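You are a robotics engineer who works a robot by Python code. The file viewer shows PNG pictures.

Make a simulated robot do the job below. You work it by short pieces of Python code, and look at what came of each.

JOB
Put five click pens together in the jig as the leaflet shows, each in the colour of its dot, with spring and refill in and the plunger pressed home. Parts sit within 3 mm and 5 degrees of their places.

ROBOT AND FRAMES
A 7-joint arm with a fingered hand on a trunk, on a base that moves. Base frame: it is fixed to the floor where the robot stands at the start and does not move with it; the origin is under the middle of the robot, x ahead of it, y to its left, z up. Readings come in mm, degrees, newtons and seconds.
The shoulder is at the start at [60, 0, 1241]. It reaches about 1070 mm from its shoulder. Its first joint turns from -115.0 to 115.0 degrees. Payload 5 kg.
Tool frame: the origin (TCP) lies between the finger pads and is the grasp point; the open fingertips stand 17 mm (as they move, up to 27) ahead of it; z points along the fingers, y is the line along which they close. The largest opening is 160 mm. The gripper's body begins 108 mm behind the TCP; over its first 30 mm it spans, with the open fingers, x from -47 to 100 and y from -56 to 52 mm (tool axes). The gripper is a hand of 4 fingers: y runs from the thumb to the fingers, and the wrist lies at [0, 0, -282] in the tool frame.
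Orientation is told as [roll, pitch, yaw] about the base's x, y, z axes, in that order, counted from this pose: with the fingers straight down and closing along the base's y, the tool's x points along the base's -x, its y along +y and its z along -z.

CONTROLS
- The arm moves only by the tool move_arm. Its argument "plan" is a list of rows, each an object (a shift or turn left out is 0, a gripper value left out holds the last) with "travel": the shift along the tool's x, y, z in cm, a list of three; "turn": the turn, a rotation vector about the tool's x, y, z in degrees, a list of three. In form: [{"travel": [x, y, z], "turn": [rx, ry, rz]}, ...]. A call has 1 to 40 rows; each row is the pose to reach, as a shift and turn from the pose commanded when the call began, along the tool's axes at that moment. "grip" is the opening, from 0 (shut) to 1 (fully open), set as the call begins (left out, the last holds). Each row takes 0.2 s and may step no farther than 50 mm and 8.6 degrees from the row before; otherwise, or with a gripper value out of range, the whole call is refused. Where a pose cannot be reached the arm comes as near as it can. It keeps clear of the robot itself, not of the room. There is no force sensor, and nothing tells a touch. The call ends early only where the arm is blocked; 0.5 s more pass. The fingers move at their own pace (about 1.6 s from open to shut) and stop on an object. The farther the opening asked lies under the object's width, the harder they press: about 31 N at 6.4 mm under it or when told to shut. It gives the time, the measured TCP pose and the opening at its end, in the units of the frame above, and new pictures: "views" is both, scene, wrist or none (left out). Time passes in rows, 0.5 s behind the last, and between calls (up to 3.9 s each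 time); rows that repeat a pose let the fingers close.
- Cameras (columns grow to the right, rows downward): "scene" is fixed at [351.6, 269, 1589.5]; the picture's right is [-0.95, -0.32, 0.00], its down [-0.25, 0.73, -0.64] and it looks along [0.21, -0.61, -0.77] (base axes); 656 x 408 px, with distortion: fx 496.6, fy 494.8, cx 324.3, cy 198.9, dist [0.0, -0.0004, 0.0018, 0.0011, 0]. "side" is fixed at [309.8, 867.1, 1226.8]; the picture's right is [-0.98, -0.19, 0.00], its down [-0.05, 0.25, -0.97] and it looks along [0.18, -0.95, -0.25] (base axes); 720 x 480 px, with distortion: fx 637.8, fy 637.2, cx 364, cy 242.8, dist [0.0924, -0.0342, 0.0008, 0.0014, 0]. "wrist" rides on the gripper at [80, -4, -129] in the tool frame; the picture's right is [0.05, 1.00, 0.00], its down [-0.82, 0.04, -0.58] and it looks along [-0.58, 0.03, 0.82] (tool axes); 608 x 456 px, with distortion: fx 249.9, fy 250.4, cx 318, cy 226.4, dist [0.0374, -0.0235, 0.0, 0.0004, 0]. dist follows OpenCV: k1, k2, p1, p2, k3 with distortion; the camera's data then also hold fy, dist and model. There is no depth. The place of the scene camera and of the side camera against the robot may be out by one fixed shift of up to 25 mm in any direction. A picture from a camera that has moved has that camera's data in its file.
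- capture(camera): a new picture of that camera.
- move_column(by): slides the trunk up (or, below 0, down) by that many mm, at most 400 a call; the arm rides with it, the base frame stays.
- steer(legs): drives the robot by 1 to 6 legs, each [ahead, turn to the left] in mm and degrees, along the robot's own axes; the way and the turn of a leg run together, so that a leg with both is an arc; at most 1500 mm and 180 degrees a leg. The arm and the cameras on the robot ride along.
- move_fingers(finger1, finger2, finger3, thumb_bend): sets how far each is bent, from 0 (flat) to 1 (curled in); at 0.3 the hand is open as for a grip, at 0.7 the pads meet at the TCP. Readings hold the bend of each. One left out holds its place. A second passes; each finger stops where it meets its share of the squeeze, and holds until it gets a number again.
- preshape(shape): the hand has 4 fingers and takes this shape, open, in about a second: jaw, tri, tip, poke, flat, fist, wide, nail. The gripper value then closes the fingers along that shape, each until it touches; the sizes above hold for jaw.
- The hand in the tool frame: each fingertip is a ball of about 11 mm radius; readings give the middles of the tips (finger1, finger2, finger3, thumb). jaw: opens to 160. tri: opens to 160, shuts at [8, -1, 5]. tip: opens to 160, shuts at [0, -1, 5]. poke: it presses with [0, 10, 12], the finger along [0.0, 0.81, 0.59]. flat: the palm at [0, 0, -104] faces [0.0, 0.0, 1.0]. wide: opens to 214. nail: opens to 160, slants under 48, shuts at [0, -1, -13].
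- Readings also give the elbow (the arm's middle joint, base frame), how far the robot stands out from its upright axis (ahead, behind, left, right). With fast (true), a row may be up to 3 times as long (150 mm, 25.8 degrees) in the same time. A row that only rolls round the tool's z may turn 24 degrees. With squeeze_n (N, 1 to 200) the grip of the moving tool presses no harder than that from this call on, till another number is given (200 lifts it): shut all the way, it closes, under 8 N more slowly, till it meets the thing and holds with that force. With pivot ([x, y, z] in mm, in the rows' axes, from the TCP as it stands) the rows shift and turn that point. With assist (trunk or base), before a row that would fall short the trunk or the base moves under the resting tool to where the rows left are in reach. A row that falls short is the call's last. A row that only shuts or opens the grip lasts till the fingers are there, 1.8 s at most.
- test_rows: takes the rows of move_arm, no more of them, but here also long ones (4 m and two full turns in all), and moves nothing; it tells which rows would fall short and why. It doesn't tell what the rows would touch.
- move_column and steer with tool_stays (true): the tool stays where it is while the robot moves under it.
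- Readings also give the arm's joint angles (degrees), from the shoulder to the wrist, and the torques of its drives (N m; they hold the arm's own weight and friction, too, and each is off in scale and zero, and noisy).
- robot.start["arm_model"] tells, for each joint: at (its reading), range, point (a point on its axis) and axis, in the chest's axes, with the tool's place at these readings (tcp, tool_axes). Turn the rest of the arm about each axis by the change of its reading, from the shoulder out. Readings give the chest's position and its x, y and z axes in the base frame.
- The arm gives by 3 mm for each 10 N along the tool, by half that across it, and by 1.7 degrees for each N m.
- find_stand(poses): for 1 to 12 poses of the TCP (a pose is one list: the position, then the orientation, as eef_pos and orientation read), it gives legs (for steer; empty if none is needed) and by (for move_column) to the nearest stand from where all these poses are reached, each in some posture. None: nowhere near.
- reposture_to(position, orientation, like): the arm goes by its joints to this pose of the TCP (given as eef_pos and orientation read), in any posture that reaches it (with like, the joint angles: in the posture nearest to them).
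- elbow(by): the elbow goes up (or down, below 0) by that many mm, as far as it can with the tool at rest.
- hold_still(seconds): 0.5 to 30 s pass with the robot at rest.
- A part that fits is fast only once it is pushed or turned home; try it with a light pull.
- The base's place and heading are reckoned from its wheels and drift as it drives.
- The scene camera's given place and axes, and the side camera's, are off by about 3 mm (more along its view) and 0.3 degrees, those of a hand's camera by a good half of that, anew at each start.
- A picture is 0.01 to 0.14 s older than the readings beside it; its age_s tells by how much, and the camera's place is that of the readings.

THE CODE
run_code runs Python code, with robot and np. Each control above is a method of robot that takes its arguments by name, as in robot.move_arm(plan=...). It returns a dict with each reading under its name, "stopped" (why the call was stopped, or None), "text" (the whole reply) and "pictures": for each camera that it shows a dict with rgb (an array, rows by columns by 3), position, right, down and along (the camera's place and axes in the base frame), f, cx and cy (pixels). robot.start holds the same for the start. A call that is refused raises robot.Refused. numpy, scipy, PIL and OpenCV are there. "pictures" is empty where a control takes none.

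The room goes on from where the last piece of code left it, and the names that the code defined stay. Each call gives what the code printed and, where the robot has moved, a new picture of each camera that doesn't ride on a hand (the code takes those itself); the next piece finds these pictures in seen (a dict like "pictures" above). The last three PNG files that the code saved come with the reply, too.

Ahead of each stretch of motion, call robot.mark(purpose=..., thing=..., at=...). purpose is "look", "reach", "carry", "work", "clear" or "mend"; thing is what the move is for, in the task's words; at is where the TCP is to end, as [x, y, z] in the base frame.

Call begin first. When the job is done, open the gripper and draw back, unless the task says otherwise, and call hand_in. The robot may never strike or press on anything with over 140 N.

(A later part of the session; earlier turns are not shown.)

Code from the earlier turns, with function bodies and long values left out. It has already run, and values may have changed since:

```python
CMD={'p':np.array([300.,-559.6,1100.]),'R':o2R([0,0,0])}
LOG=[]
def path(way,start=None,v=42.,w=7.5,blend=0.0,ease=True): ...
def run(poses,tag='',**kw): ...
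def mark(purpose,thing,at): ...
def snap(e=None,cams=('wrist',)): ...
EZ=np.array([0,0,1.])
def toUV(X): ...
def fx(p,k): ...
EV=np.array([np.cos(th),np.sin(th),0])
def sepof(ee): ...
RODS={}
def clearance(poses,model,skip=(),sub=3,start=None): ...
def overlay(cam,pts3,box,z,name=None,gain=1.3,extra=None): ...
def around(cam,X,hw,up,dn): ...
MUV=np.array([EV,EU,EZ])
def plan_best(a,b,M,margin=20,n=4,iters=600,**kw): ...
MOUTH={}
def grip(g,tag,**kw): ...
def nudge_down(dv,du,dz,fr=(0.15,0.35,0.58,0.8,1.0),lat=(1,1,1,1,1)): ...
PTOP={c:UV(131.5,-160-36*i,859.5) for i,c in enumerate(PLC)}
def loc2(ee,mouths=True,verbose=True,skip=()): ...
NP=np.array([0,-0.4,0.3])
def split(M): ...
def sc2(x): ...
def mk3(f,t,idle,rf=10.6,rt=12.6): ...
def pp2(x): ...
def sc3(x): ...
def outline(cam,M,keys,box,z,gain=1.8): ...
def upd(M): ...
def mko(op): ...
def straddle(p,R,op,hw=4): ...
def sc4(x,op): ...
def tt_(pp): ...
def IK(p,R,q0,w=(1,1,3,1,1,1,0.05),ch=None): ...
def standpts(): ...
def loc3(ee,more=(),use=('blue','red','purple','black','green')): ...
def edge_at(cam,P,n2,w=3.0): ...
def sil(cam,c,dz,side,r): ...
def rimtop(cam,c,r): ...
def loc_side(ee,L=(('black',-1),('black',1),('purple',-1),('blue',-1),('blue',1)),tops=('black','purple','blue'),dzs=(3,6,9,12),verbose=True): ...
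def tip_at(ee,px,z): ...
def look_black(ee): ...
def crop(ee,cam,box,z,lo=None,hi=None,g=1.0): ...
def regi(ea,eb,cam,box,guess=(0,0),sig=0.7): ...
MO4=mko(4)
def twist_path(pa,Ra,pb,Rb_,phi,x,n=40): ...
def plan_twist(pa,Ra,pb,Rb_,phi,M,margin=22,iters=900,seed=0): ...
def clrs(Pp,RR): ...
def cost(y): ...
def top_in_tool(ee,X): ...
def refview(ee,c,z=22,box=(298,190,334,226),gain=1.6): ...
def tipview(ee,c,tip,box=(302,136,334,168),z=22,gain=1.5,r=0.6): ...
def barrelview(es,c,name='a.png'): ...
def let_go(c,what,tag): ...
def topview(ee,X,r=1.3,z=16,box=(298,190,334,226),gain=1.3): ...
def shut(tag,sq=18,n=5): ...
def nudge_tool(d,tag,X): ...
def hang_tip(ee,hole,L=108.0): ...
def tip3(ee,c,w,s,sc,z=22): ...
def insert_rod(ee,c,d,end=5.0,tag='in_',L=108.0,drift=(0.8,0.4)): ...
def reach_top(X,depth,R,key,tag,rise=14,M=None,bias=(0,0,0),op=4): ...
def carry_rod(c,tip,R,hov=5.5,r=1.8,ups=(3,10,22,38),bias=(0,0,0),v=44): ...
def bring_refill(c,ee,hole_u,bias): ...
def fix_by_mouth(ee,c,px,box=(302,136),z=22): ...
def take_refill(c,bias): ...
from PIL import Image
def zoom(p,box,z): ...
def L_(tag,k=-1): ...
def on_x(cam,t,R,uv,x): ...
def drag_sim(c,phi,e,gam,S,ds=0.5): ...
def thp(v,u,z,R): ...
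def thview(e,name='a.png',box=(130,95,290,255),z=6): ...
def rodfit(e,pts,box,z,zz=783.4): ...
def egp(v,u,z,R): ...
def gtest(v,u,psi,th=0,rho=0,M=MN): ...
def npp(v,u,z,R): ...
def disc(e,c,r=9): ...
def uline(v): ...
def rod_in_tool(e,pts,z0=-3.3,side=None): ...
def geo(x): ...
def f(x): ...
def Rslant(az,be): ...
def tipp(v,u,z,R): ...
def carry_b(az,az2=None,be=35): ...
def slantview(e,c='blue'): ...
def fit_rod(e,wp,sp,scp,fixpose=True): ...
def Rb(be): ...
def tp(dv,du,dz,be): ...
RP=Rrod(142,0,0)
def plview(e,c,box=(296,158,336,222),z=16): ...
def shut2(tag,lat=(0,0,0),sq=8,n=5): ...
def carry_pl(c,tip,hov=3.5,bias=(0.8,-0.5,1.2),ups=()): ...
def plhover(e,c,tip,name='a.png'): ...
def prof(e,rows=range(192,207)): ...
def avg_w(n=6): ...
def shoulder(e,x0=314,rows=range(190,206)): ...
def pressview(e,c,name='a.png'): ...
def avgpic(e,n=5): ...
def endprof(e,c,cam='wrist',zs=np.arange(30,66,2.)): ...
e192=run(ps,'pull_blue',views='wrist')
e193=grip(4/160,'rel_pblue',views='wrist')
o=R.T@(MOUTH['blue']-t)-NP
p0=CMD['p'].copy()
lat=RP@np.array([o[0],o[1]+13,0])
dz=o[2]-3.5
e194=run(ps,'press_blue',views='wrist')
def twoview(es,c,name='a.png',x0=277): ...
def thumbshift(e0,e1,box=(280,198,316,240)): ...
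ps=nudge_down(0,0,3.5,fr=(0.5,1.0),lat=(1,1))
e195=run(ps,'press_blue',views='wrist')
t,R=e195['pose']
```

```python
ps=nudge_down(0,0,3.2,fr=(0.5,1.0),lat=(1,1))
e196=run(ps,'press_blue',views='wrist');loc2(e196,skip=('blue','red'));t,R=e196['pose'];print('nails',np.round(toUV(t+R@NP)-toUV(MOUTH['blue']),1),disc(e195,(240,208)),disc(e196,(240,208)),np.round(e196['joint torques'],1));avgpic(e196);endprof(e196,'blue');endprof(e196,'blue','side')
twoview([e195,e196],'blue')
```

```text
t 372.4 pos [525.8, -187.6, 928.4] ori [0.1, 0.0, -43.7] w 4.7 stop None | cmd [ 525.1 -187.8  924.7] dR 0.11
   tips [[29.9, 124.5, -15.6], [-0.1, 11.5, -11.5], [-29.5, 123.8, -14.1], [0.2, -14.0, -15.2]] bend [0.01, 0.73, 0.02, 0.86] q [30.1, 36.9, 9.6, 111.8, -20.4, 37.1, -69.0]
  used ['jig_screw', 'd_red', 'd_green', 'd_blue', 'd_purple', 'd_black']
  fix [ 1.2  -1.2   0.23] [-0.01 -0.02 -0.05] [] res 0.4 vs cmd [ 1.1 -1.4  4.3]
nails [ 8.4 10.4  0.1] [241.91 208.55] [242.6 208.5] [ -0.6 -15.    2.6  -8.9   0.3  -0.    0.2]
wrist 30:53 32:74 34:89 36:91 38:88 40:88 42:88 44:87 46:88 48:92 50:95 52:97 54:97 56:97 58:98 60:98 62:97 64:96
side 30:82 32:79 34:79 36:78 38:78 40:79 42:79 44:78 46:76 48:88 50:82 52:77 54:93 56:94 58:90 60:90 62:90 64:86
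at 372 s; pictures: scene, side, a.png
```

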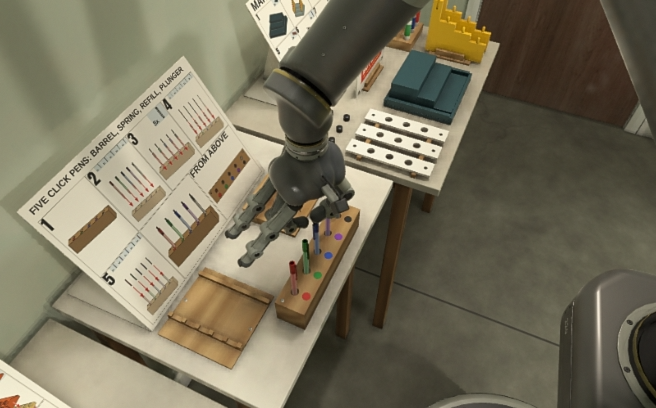

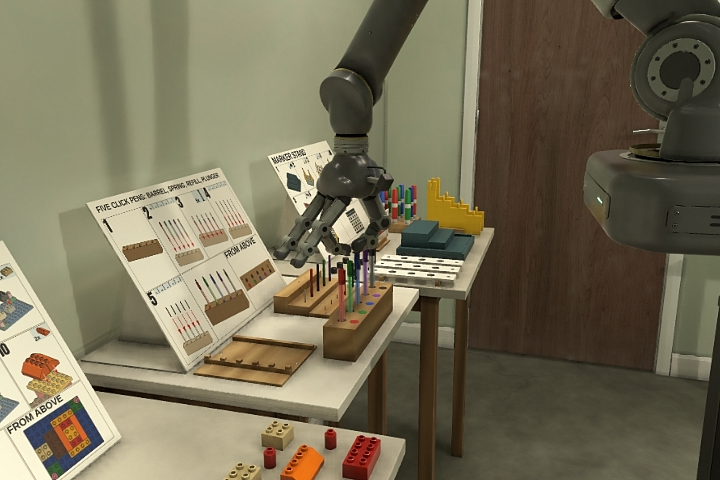

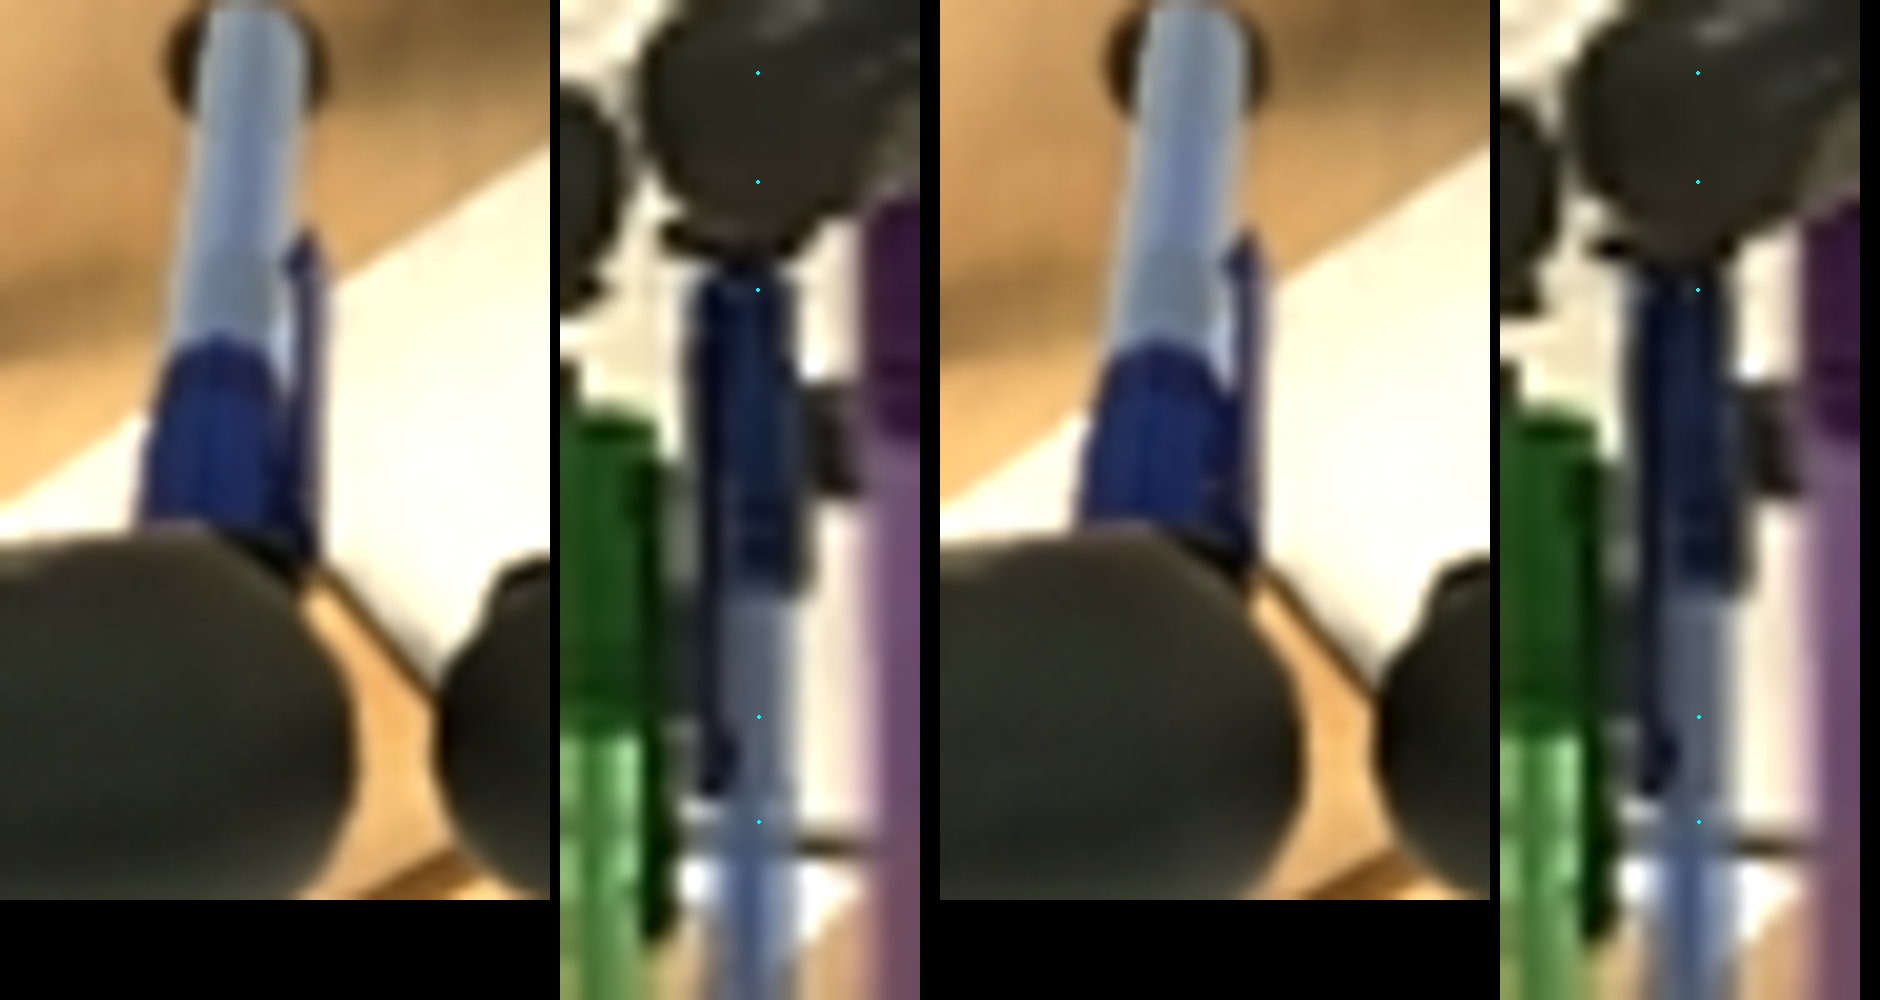

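```python
pc=e193['cmd'][0]+RP@np.array([0.4,0.6,0]);p0=CMD['p'].copy();lat=(pc-p0)*[1,1,0];z1=pc[2]-p0[2]
ps=[(p0+lat*l+EZ*z,RP) for l,z in((0,5),(0,11),(0.15,z1+1.5),(0.65,z1+2.5),(1,z1+1.5))]
e197=run(ps,'up_blue',views='wrist');loc2(e197,skip=('blue','red'));t,R=e197['pose'];print('nails',np.round(toUV(t+R@NP)-toUV(MOUTH['blue']),1));avgpic(e197);endprof(e197,'blue');endprof(e197,'blue','side')
twoview([e193,e197],'blue',x0=287)
```

```text
t 373.8 pos [516.8, -197.1, 940.3] ori [0.2, 0.1, -43.7] w 4.7 stop None | cmd [ 516.4 -196.9  940.4] dR 0.23
   tips [[29.9, 124.5, -15.6], [-0.1, 11.5, -11.5], [-29.5, 123.8, -14.1], [-0.9, -15.2, -14.0]] bend [0.01, 0.73, 0.02, 0.6] q [32.1, 35.0, 10.2, 112.9, -20.2, 38.2, -71.1]
  used ['d_red', 'd_green', 'd_blue', 'd_purple', 'd_black']
  fix [ 0.94 -0.89  0.25] [-0.02 -0.02 -0.02] [] res 0.5 vs cmd [ 1.  -1.6  0.8]
nails [ 0.6  0.3 12.3]
wrist 30:60 32:82 34:88 36:86 38:85 40:85 42:85 44:85 46:87 48:90 50:93 52:95 54:95 56:95 58:94 60:94 62:94 64:93
side 30:80 32:76 34:76 36:75 38:75 40:76 42:76 44:76 46:74 48:83 50:82 52:78 54:91 56:89 58:88 60:88 62:88 64:84
at 374 s; pictures: scene, side, a.png
```

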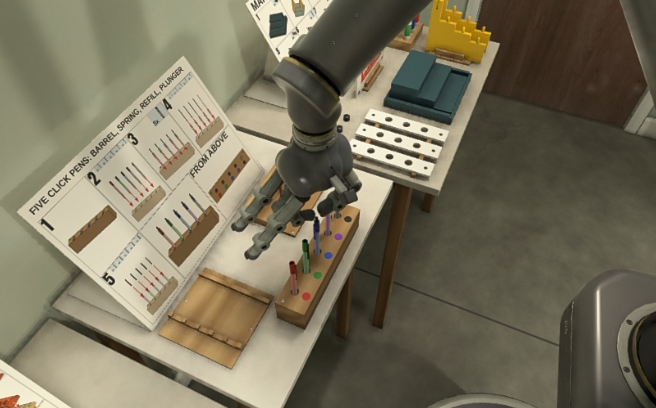

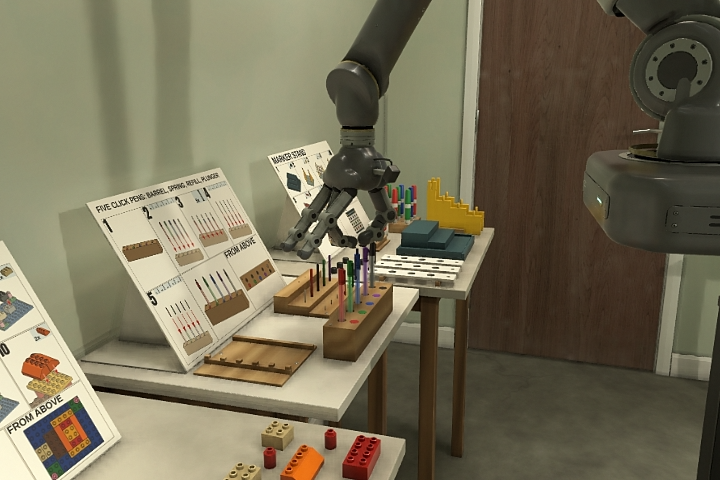

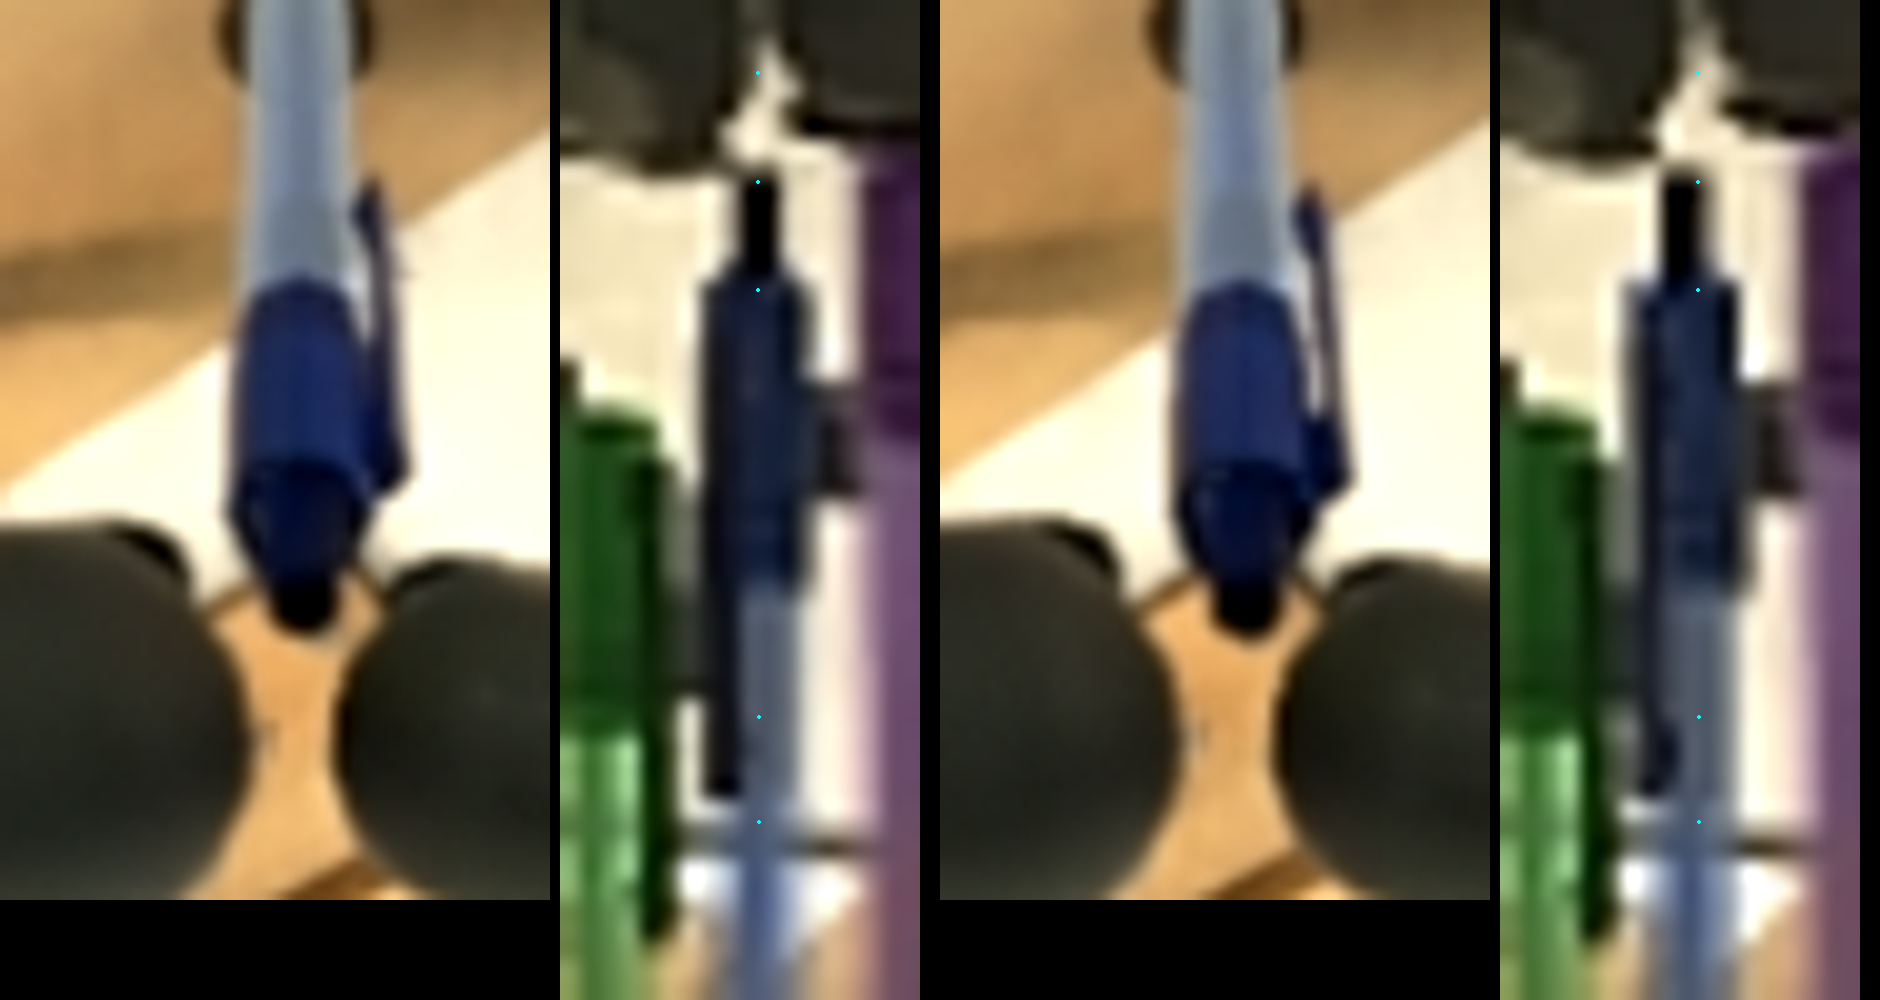

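```python
p0=CMD['p'].copy();ps=[(p0-EZ*z+EV*0.3,RP) for z in(3,5.7,7)]
e198=run(ps,'down_try_blue');e199=run([(CMD['p'],RP)]*4+[(CMD['p']+EZ*z,RP) for z in(1.5,3.5,5)],'pull_blue',views='wrist',grip=0,squeeze_n=8)
loc2(e199,skip=('blue','red'));t,R=e199['pose'];print('nails',np.round(toUV(t+R@NP)-toUV(MOUTH['blue']),1),sepof(e199));avgpic(e199);endprof(e199,'blue');endprof(e199,'blue','side')
twoview([e197,e199],'blue',x0=287)
```

```text
t 374.5 pos [517.3, -198.7, 933.7] ori [0.2, 0.1, -43.7] w 4.7 stop None | cmd [ 516.7 -197.   933.4] dR 0.23
   tips [[29.9, 124.5, -15.6], [-0.1, 11.5, -11.5], [-29.5, 123.8, -14.1], [-0.9, -15.2, -14.0]] bend [0.01, 0.73, 0.02, 0.6] q [31.9, 35.8, 9.9, 112.8, -20.2, 37.4, -70.7]
t 376.6 pos [516.3, -198.7, 938.5] ori [0.2, 0.1, -43.7] w 0.0 stop None | cmd [ 516.7 -197.   938.4] dR 0.23
   tips [[30.2, 99.2, 3.1], [0.2, 9.1, -12.2], [-29.7, 99.8, 3.0], [1.0, -11.8, -14.7]] bend [0.23, 0.75, 0.23, 0.85] q [31.9, 35.2, 10.1, 112.9, -20.2, 37.8, -70.8]
  used ['jig_screw', 'd_red', 'd_green', 'd_blue', 'd_purple', 'd_black']
  fix [ 1.23 -0.55  0.38] [-0.   -0.02 -0.07] [] res 0.9 vs cmd [ 0.6 -0.8  0.7]
nails [ 0.4  1.1 10.2] 21.064187617850347
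wrist 30:63 32:84 34:87 36:83 38:83 40:83 42:82 44:84 46:86 48:88 50:89 52:89 54:90 56:90 58:90 60:89 62:89 64:88
side 30:73 32:73 34:72 36:70 38:63 40:64 42:69 44:78 46:84 48:85 50:83 52:84 54:91 56:90 58:87 60:85 62:85 64:84
at 377 s; pictures: scene, side, a.png
```

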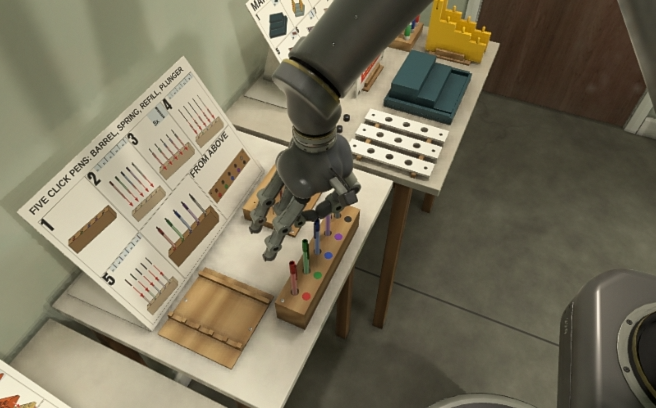

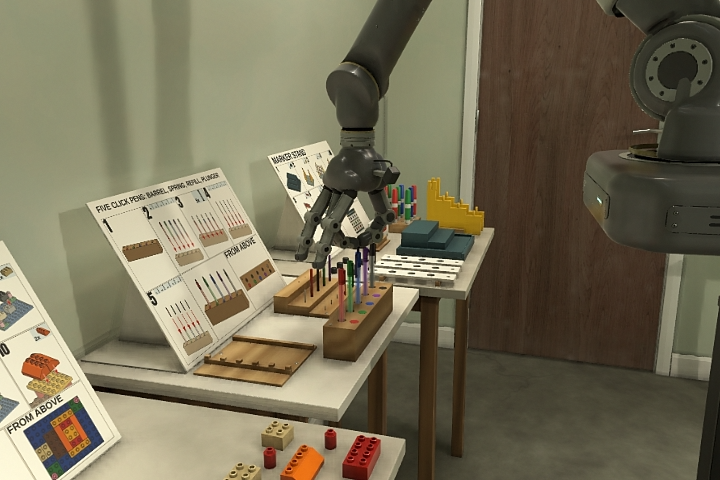

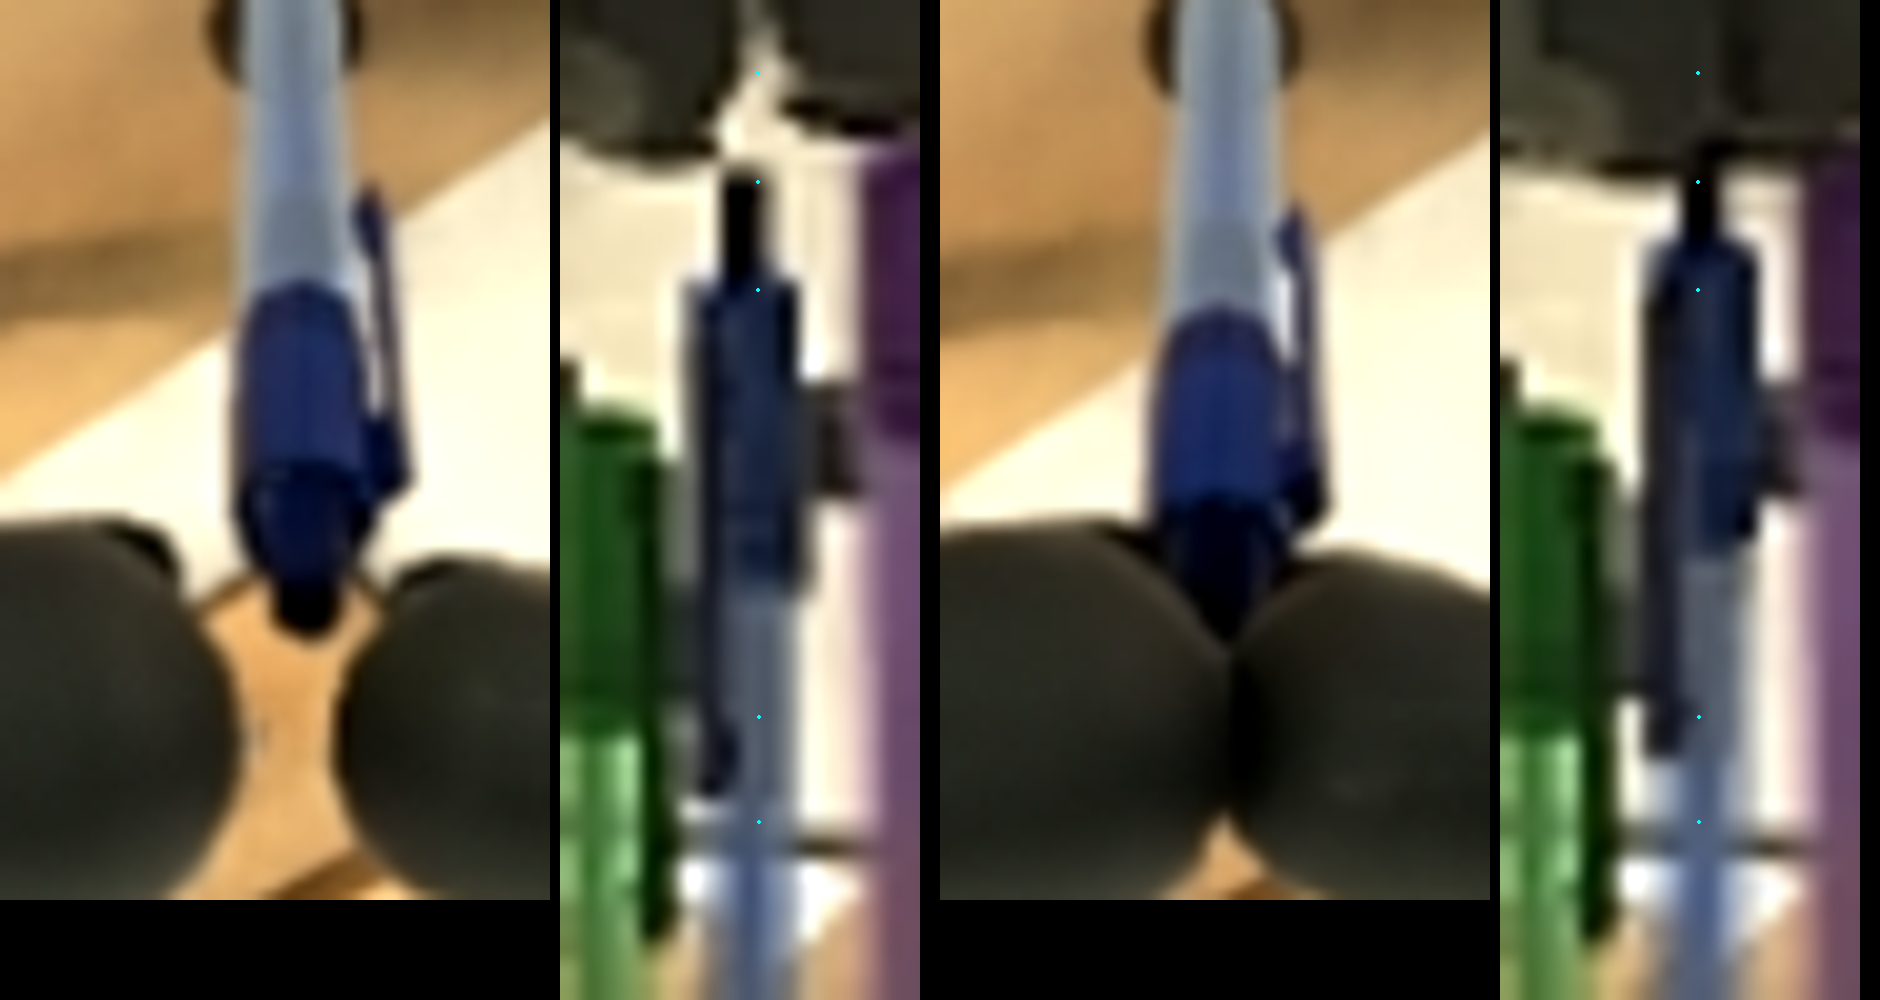

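```python
def set_back(c,dz=5.0):
    return run([(CMD['p']-EZ*dz*f,RP) for f in(0.5,1.0)],'back_'+c)
def to_plunger(c,prev,bias=(1.6,-0.8,1.35),depth=4.8):
    RODS['top_'+prev]=(0,toUV(MOUTH[prev])[1],929,940,2.6)
    p0=CMD['p'].copy();p1=PTOP[c]-[0,0,depth]-RP@NP-MUV.T@np.array(bias);a=(p0+[0,0,16],RP)
    way=plan_best(a,(p1+[0,0,24],RP),MO4,margin=14,n=2,iters=400)
    ps=[(p0,RP)]+path([(a[0],a[1],12)]+way+[(p1+[0,0,8],RP,12),(p1,RP,4.5)],v=36);cl_=clearance(ps[3:],MO4,start=ps[2],skip=('p_'+c,));s=tt_(ps);print(len(ps),s)
    if cl_>5 and 'every row' in s:
        mark('reach',c+' plunger',p1);ee=run(ps,'down_p'+c,views='wrist',grip=4/160);loc3(ee);o=top_in_tool(ee,PTOP[c]);print('top in tool',np.round(o,2));plview(ee,c,box=(290,165,345,235),z=14).save('a.png');return ee,o
e200=set_back('blue');mark('clear','blue plunger',CMD['p']+[0,0,16])
e201,o=to_plunger('red','blue')
snap(e201,('side',));crop(e201,'side',(330,235,385,310),13,0,200).save('b.png')
```

```text
t 379.2 pos [518.0, -197.9, 932.5] ori [0.2, 0.1, -43.7] w 0.0 stop None | cmd [ 516.7 -197.   933.4] dR 0.23
   tips [[29.7, 95.3, 4.0], [0.2, 9.1, -12.2], [-30.5, 93.6, 4.5], [1.0, -11.8, -14.7]] bend [0.26, 0.75, 0.27, 0.85] q [31.8, 35.9, 9.9, 112.8, -20.2, 37.3, -70.6]
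  best len 184 clr 12.7 wrist 497
  clear: [('th-p_black', 10.7, 8), ('f2-top_blue', 14.1, 0), ('th-clip_purple', 14.2, 1), ('th-top_blue', 14.5, 0), ('th-b_purple', 15.5, 1), ('f3-leaflet', 16.5, 8)]
12 every row is in reach
t 382.5 pos [637.7, -314.6, 853.9] ori [0.2, 0.1, -43.7] w 3.3 stop None | cmd [ 635.3 -314.4  853.6] dR 0.23
   tips [[30.4, 124.1, -15.5], [0.5, 12.7, -11.1], [-30.3, 125.1, -15.5], [-0.2, -13.5, -13.7]] bend [0.02, 0.73, 0.02, 0.85] q [34.1, 60.8, 8.7, 75.8, -24.3, 51.4, -81.9]
  fix [-0.18 -0.36  0.29] [-0.02  0.01 -0.  ] [] res 0.3 vs cmd [ 1.9 -0.4  1.4]
  used ['s1']
top in tool [ 0.01 -0.49 -4.79]
at 383 s; pictures: scene, side, a.png, b.png
```

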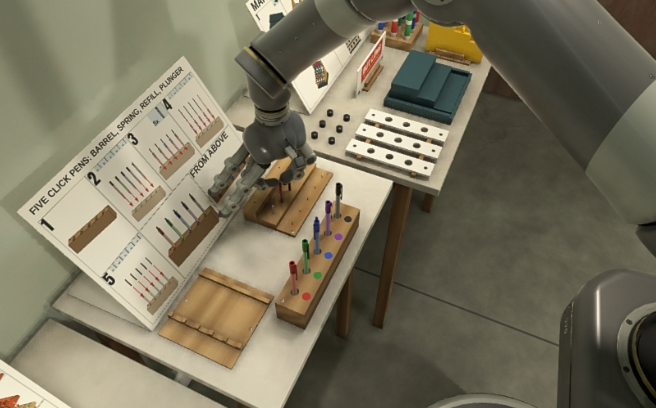

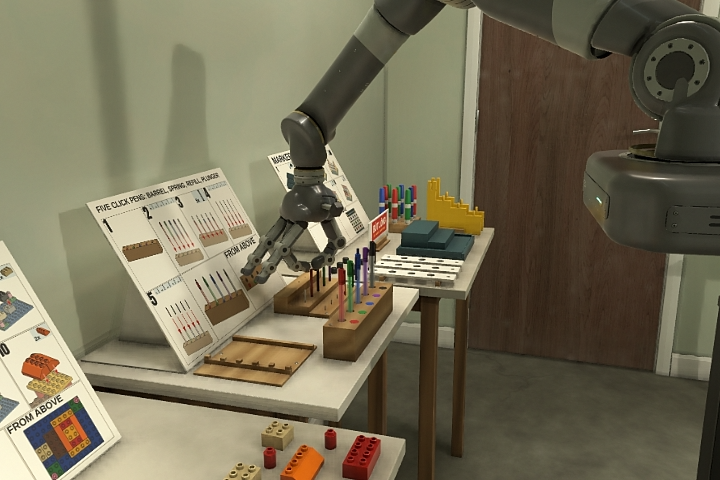

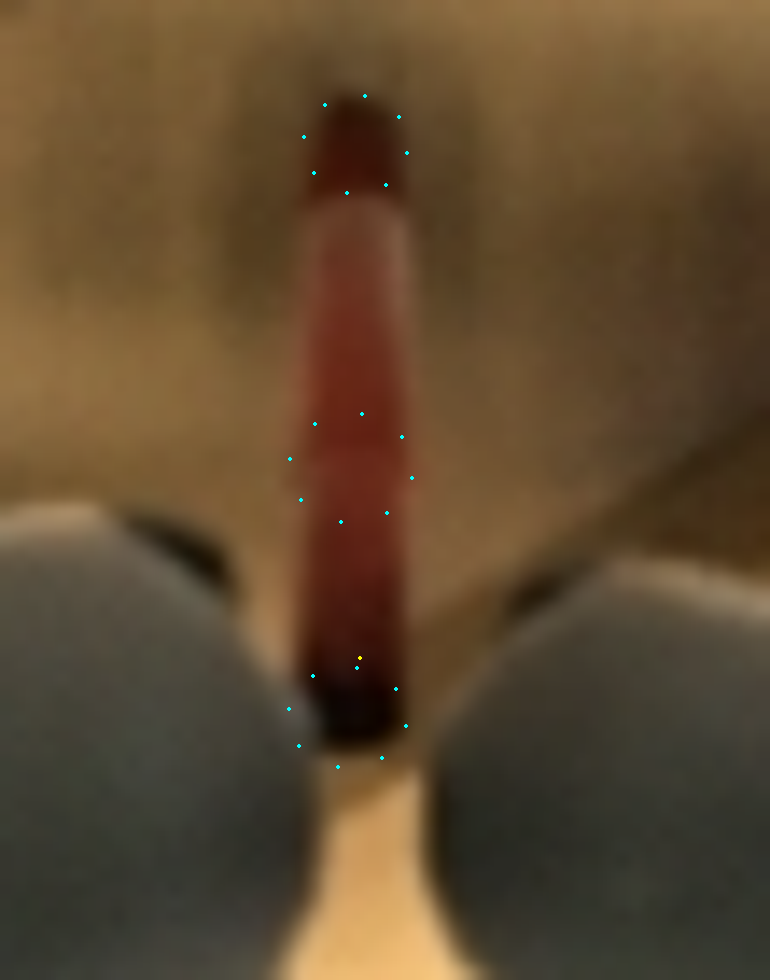

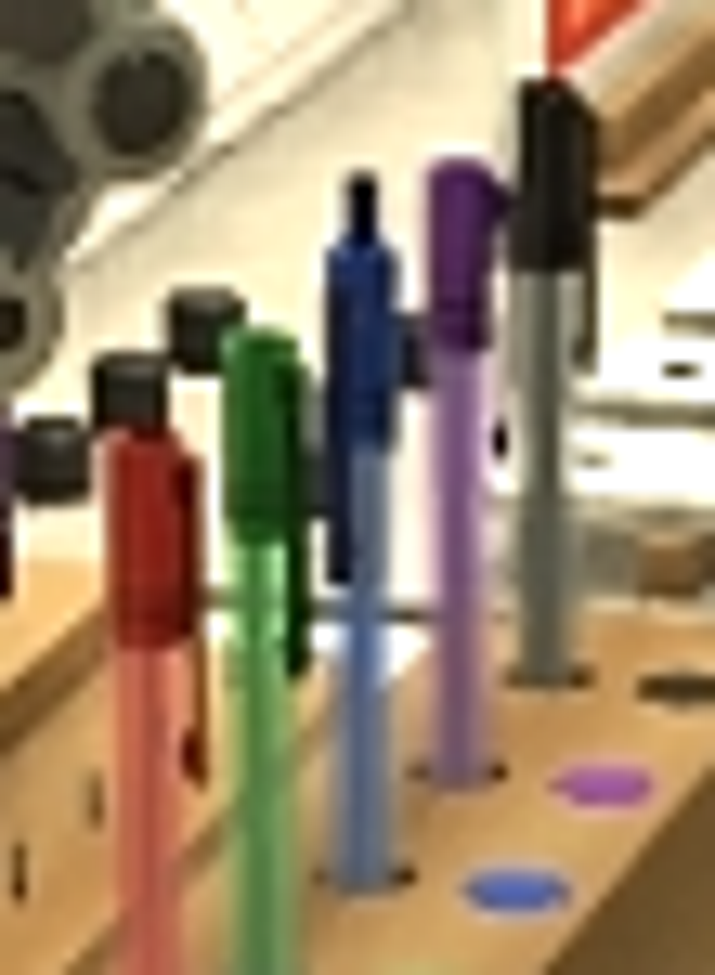

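```python
def take_and_bring(c,o,bias=(0.4,-0.5,0.5),hov=2.8):
    e1=shut2('close_p'+c,(0.8*o[0],0.8*o[1],0),n=4);oo=top_in_tool(e1,PTOP[c]);print('top in tool',np.round(oo,2),shoulder(e1))
    tip=NP+np.array([oo[0]*0.7,0,58.5+oo[2]]);PTOP.pop(c);RODS.pop('p_'+c)
    ps,cl_,ok=carry_pl(c,tip,hov=hov,bias=bias,ups=(3,9,17))
    if ok and cl_>9 and 20<sepof(e1)<24:
        mark('carry',c+' plunger',ps[-1][0]);e2=run(ps,'hov_pl_'+c,views='wrist');loc2(e2,skip=tuple(DONE)+(c,));avgpic(e2,3);print(shoulder(e2));plhover(e2,c,tip);return e1,e2,tip
DONE=['blue']
e202,e203,tipP=take_and_bring('red',o)
```

```text
t 383.8 pos [636.4, -314.2, 854.4] ori [0.2, 0.1, -43.7] w 0.1 stop None | cmd [ 635.1 -314.6  853.6] dR 0.23
   tips [[30.0, 108.1, -1.8], [0.3, 9.0, -12.1], [-29.4, 108.2, -1.5], [0.1, -12.7, -13.7]] bend [0.17, 0.75, 0.16, 0.85] q [34.2, 60.7, 8.7, 76.0, -24.3, 51.3, -81.9]
  fix [ 0.59 -0.83  0.6 ] [-0.03  0.    0.03] [] res 0.6 vs cmd [ 1.2 -0.7  1.3]
  used ['s1']
sep 21.8
top in tool [-0.39  0.55 -4.81] (np.float64(196.58), np.float64(3.2))
  best len 269 clr 14.3 wrist 478
  clear: [('part-clip_green', 19.2, 7), ('part-b_green', 21.8, 7), ('part-clip_red', 27.0, 7), ('part-st2', 28.7, 0), ('part-b_red', 29.3, 7), ('part-st3', 33.2, 0)]
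15 every row is in reach
t 387.3 pos [522.4, -107.9, 986.0] ori [0.2, 0.1, -43.7] w 0.1 stop None | cmd [ 525.1 -106.8  985.3] dR 0.23
   tips [[30.0, 93.9, 4.6], [-0.2, 7.7, -11.7], [-30.6, 94.7, 4.4], [0.2, -11.4, -14.9]] bend [0.28, 0.75, 0.27, 0.85] q [23.3, 27.8, 11.8, 116.7, -20.0, 42.1, -62.7]
  used ['jig_screw', 'd_red', 'd_green']
  fix [ 2.18 -0.69  0.26] [-0.02 -0.03 -0.01] [] res 1.3 vs cmd [ 0.  -1.7  0.9]
(np.float64(198.17), np.float64(-1.7))
tip [-0.23 -1.07  3.16] sep 19.4
at 387 s; pictures: scene, side, a.png
```

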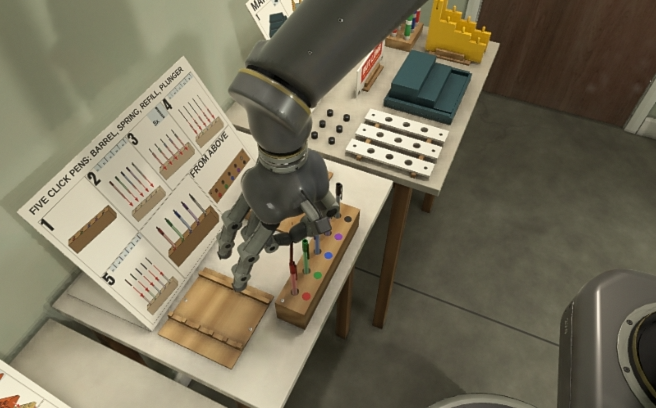

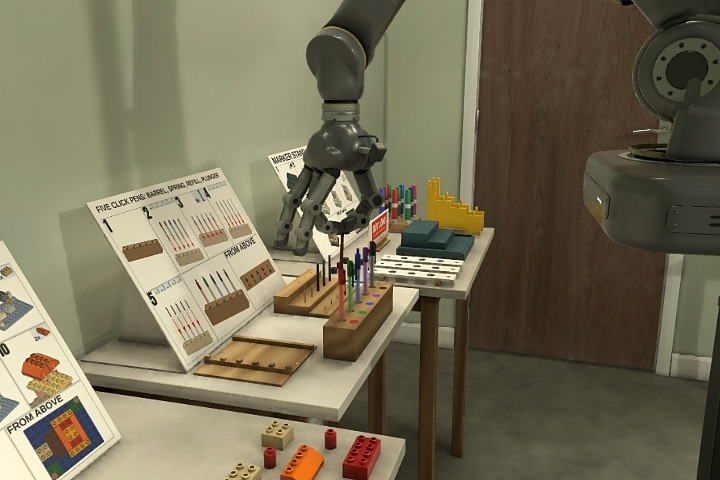

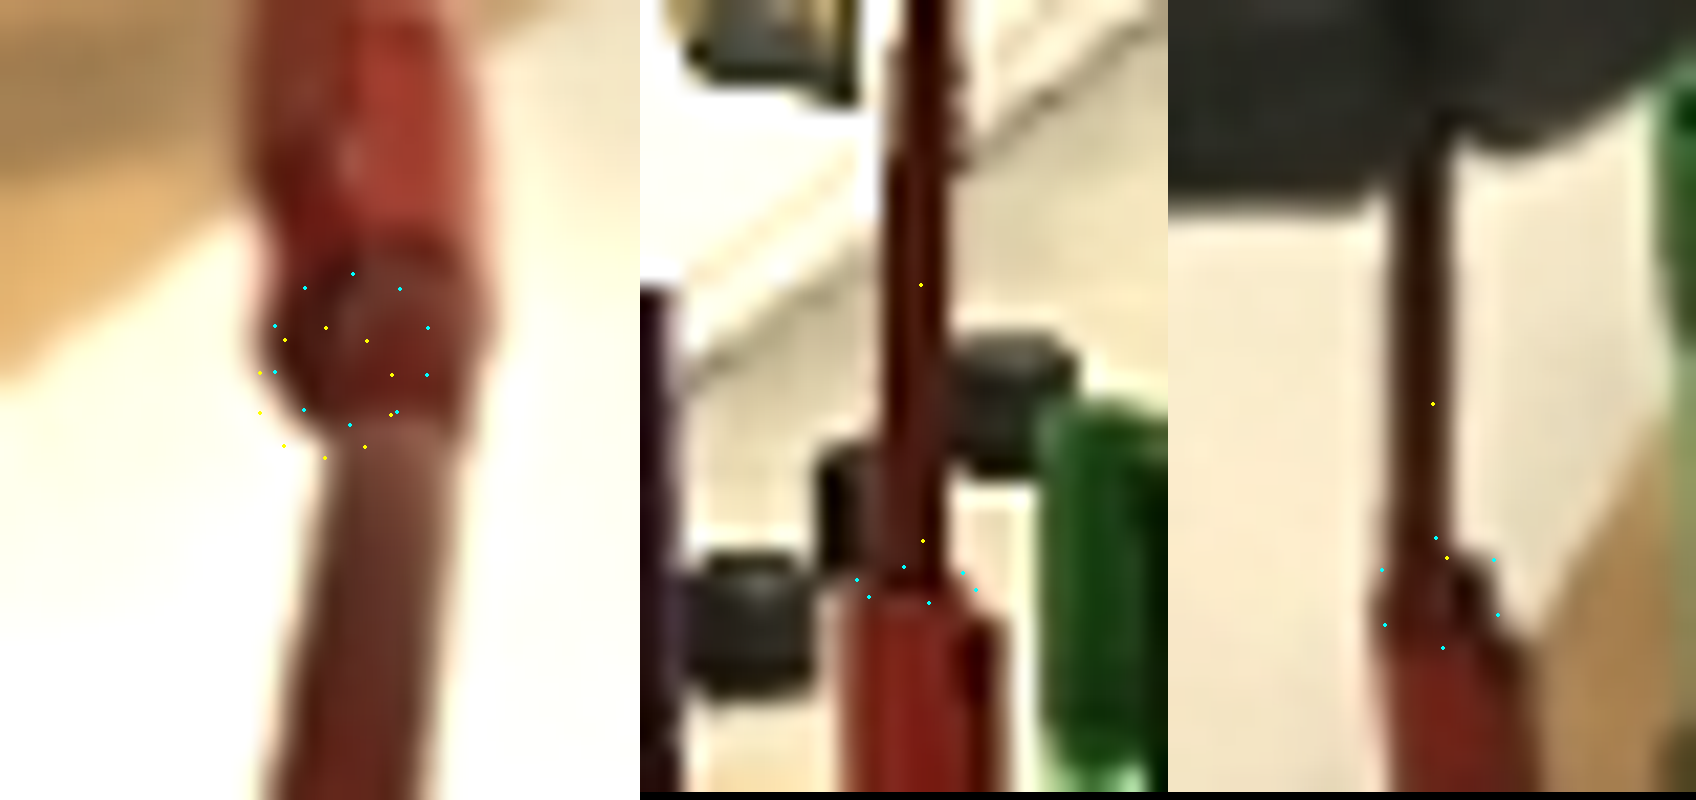

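```python
tags=[(i,e['tag']) for i,e in enumerate(LOG)][-24:]
print(tags)
def bytag(t): return [e for e in LOG if e['tag']==t][-1]
eg=bytag('close_pred'); 
eb=[e for e in LOG if 'hov_pl' in e['tag'] and 'blue' in e['tag']]
print([e['tag'] for e in eb])
ims=[crop(e,'wrist',(285,145,350,245),9,10,200) for e in [eg,e203]+eb[-1:]]
S=Image.new('RGB',(sum(i.width for i in ims),ims[0].height));x=0
for i in ims:S.paste(i,(x,0));x+=i.width
S.save('a.png')
for e in [eg,e203]+eb[-1:]: print(e['tag'],np.round(e['fingertips'],1).tolist(),e['gripper_width'],e['bend'])
```

```text
[(186, 'in_blue3'), (187, 'rel_rblue'), (188, 'hov_pblue'), (189, 'down_pblue'), (190, 'close_pblue'), (191, 'lift_pblue'), (192, 'hov_pl_blue'), (193, 'in_pl_blue'), (194, 'in_pl_blue'), (195, 'in_pl_blue'), (196, 'press_blue'), (197, 'press_blue'), (198, 'pull_blue'), (199, 'rel_pblue'), (200, 'press_blue'), (201, 'press_blue'), (202, 'press_blue'), (203, 'up_blue'), (204, 'down_try_blue'), (205, 'pull_blue'), (206, 'back_blue'), (207, 'down_pred'), (208, 'close_pred'), (209, 'hov_pl_red')]
['hov_pl_blue']
close_pred [[30.0, 108.1, -1.8], [0.3, 9.0, -12.1], [-29.4, 108.2, -1.5], [0.1, -12.7, -13.7]] 0.1 [0.17, 0.75, 0.16, 0.85]
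hov_pl_red [[30.0, 93.9, 4.6], [-0.2, 7.7, -11.7], [-30.6, 94.7, 4.4], [0.2, -11.4, -14.9]] 0.1 [0.28, 0.75, 0.27, 0.85]
hov_pl_blue [[29.1, 94.2, 5.2], [0.3, 9.2, -11.9], [-29.8, 95.5, 4.9], [0.2, -12.2, -14.4]] 0.0 [0.27, 0.75, 0.27, 0.86]
at 387 s; pictures: a.png
```

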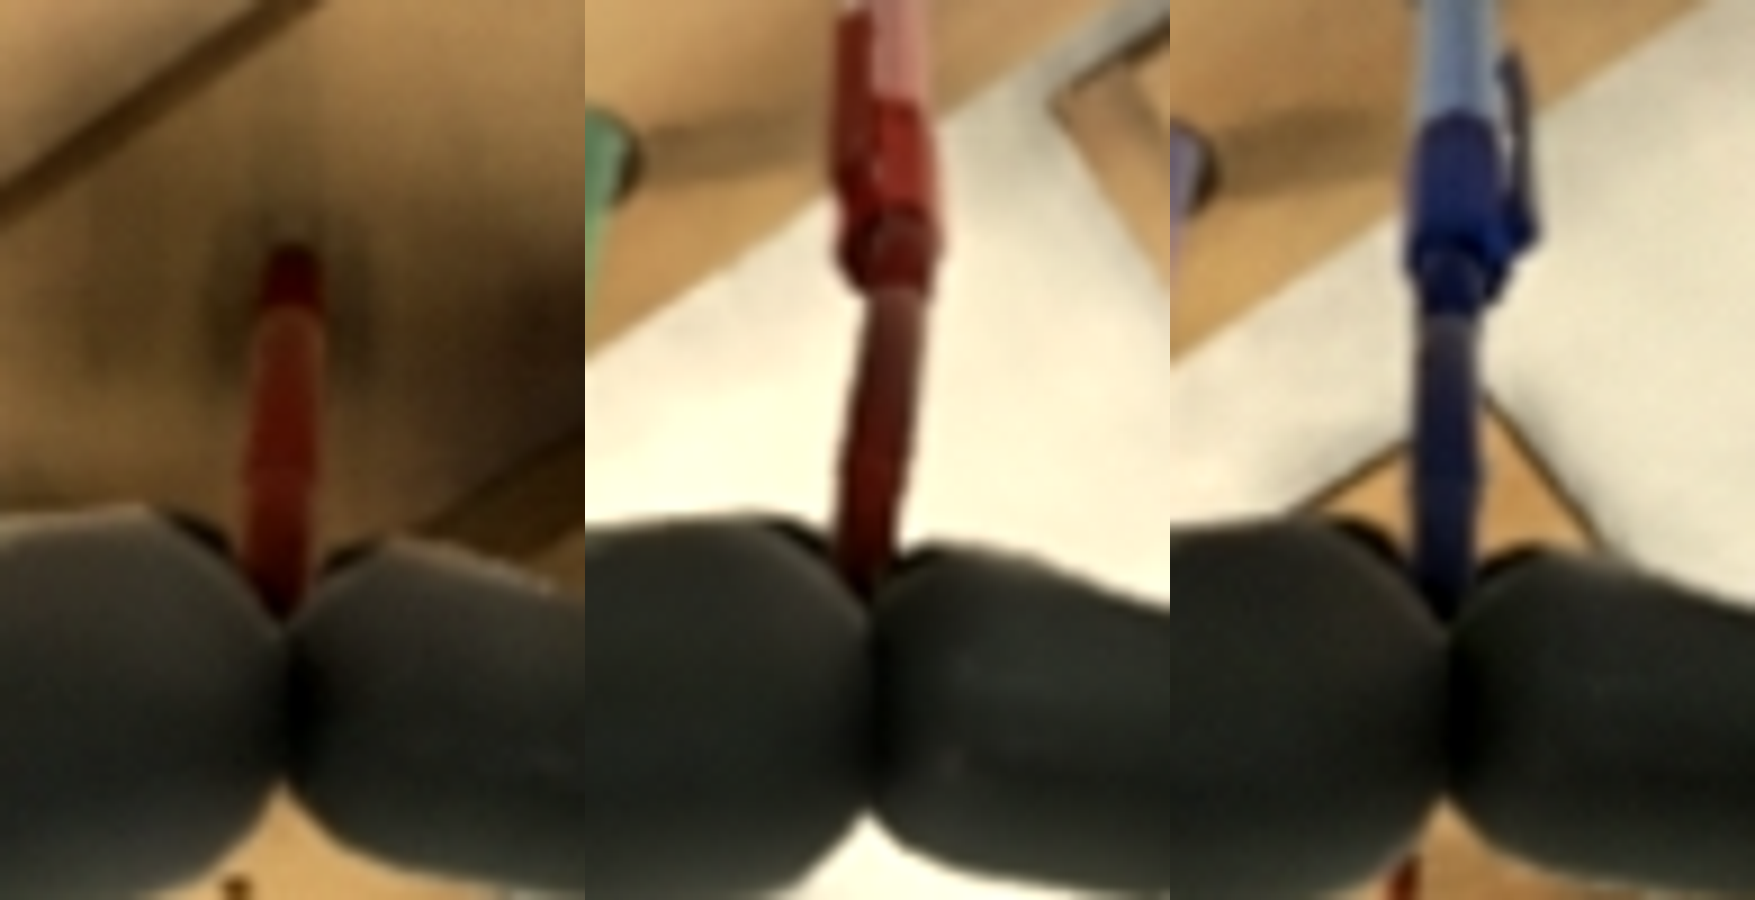

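```python
acc={c:[] for c in('side','scene','wrist')}
for i in range(8):
    for c in acc: acc[c].append(robot.capture(camera=c)['pictures'][c]['rgb'].astype(float))
for c in acc: e203['pictures'][c]['rgb']=np.mean(acc[c],0)
t,R=e203['pose'];T=t+R@tipP
ims=[]
for cam,k in(('side','D'),('scene','S')):
    C=fx(e203['pictures'][cam],k);b=around(C,MOUTH['red'],16,70,25);print(b)
    ims.append(overlay(C,np.array([T,t+R@NP]),b,14,None,gain=1.3,extra=np.array([MOUTH['red']])))
S=Image.new('RGB',(sum(i.width for i in ims),max(i.height for i in ims)));x=0
for i in ims:S.paste(i,(x,0));x+=i.width
S.save('a.png');crop(e203,'wrist',(300,150,335,215),18,10,160,0.7).save('b.png')
```

```text
(np.int64(325), np.int64(198), np.int64(357), np.int64(293))
(np.int64(276), np.int64(192), np.int64(308), np.int64(287))
at 387 s; pictures: a.png, b.png
```

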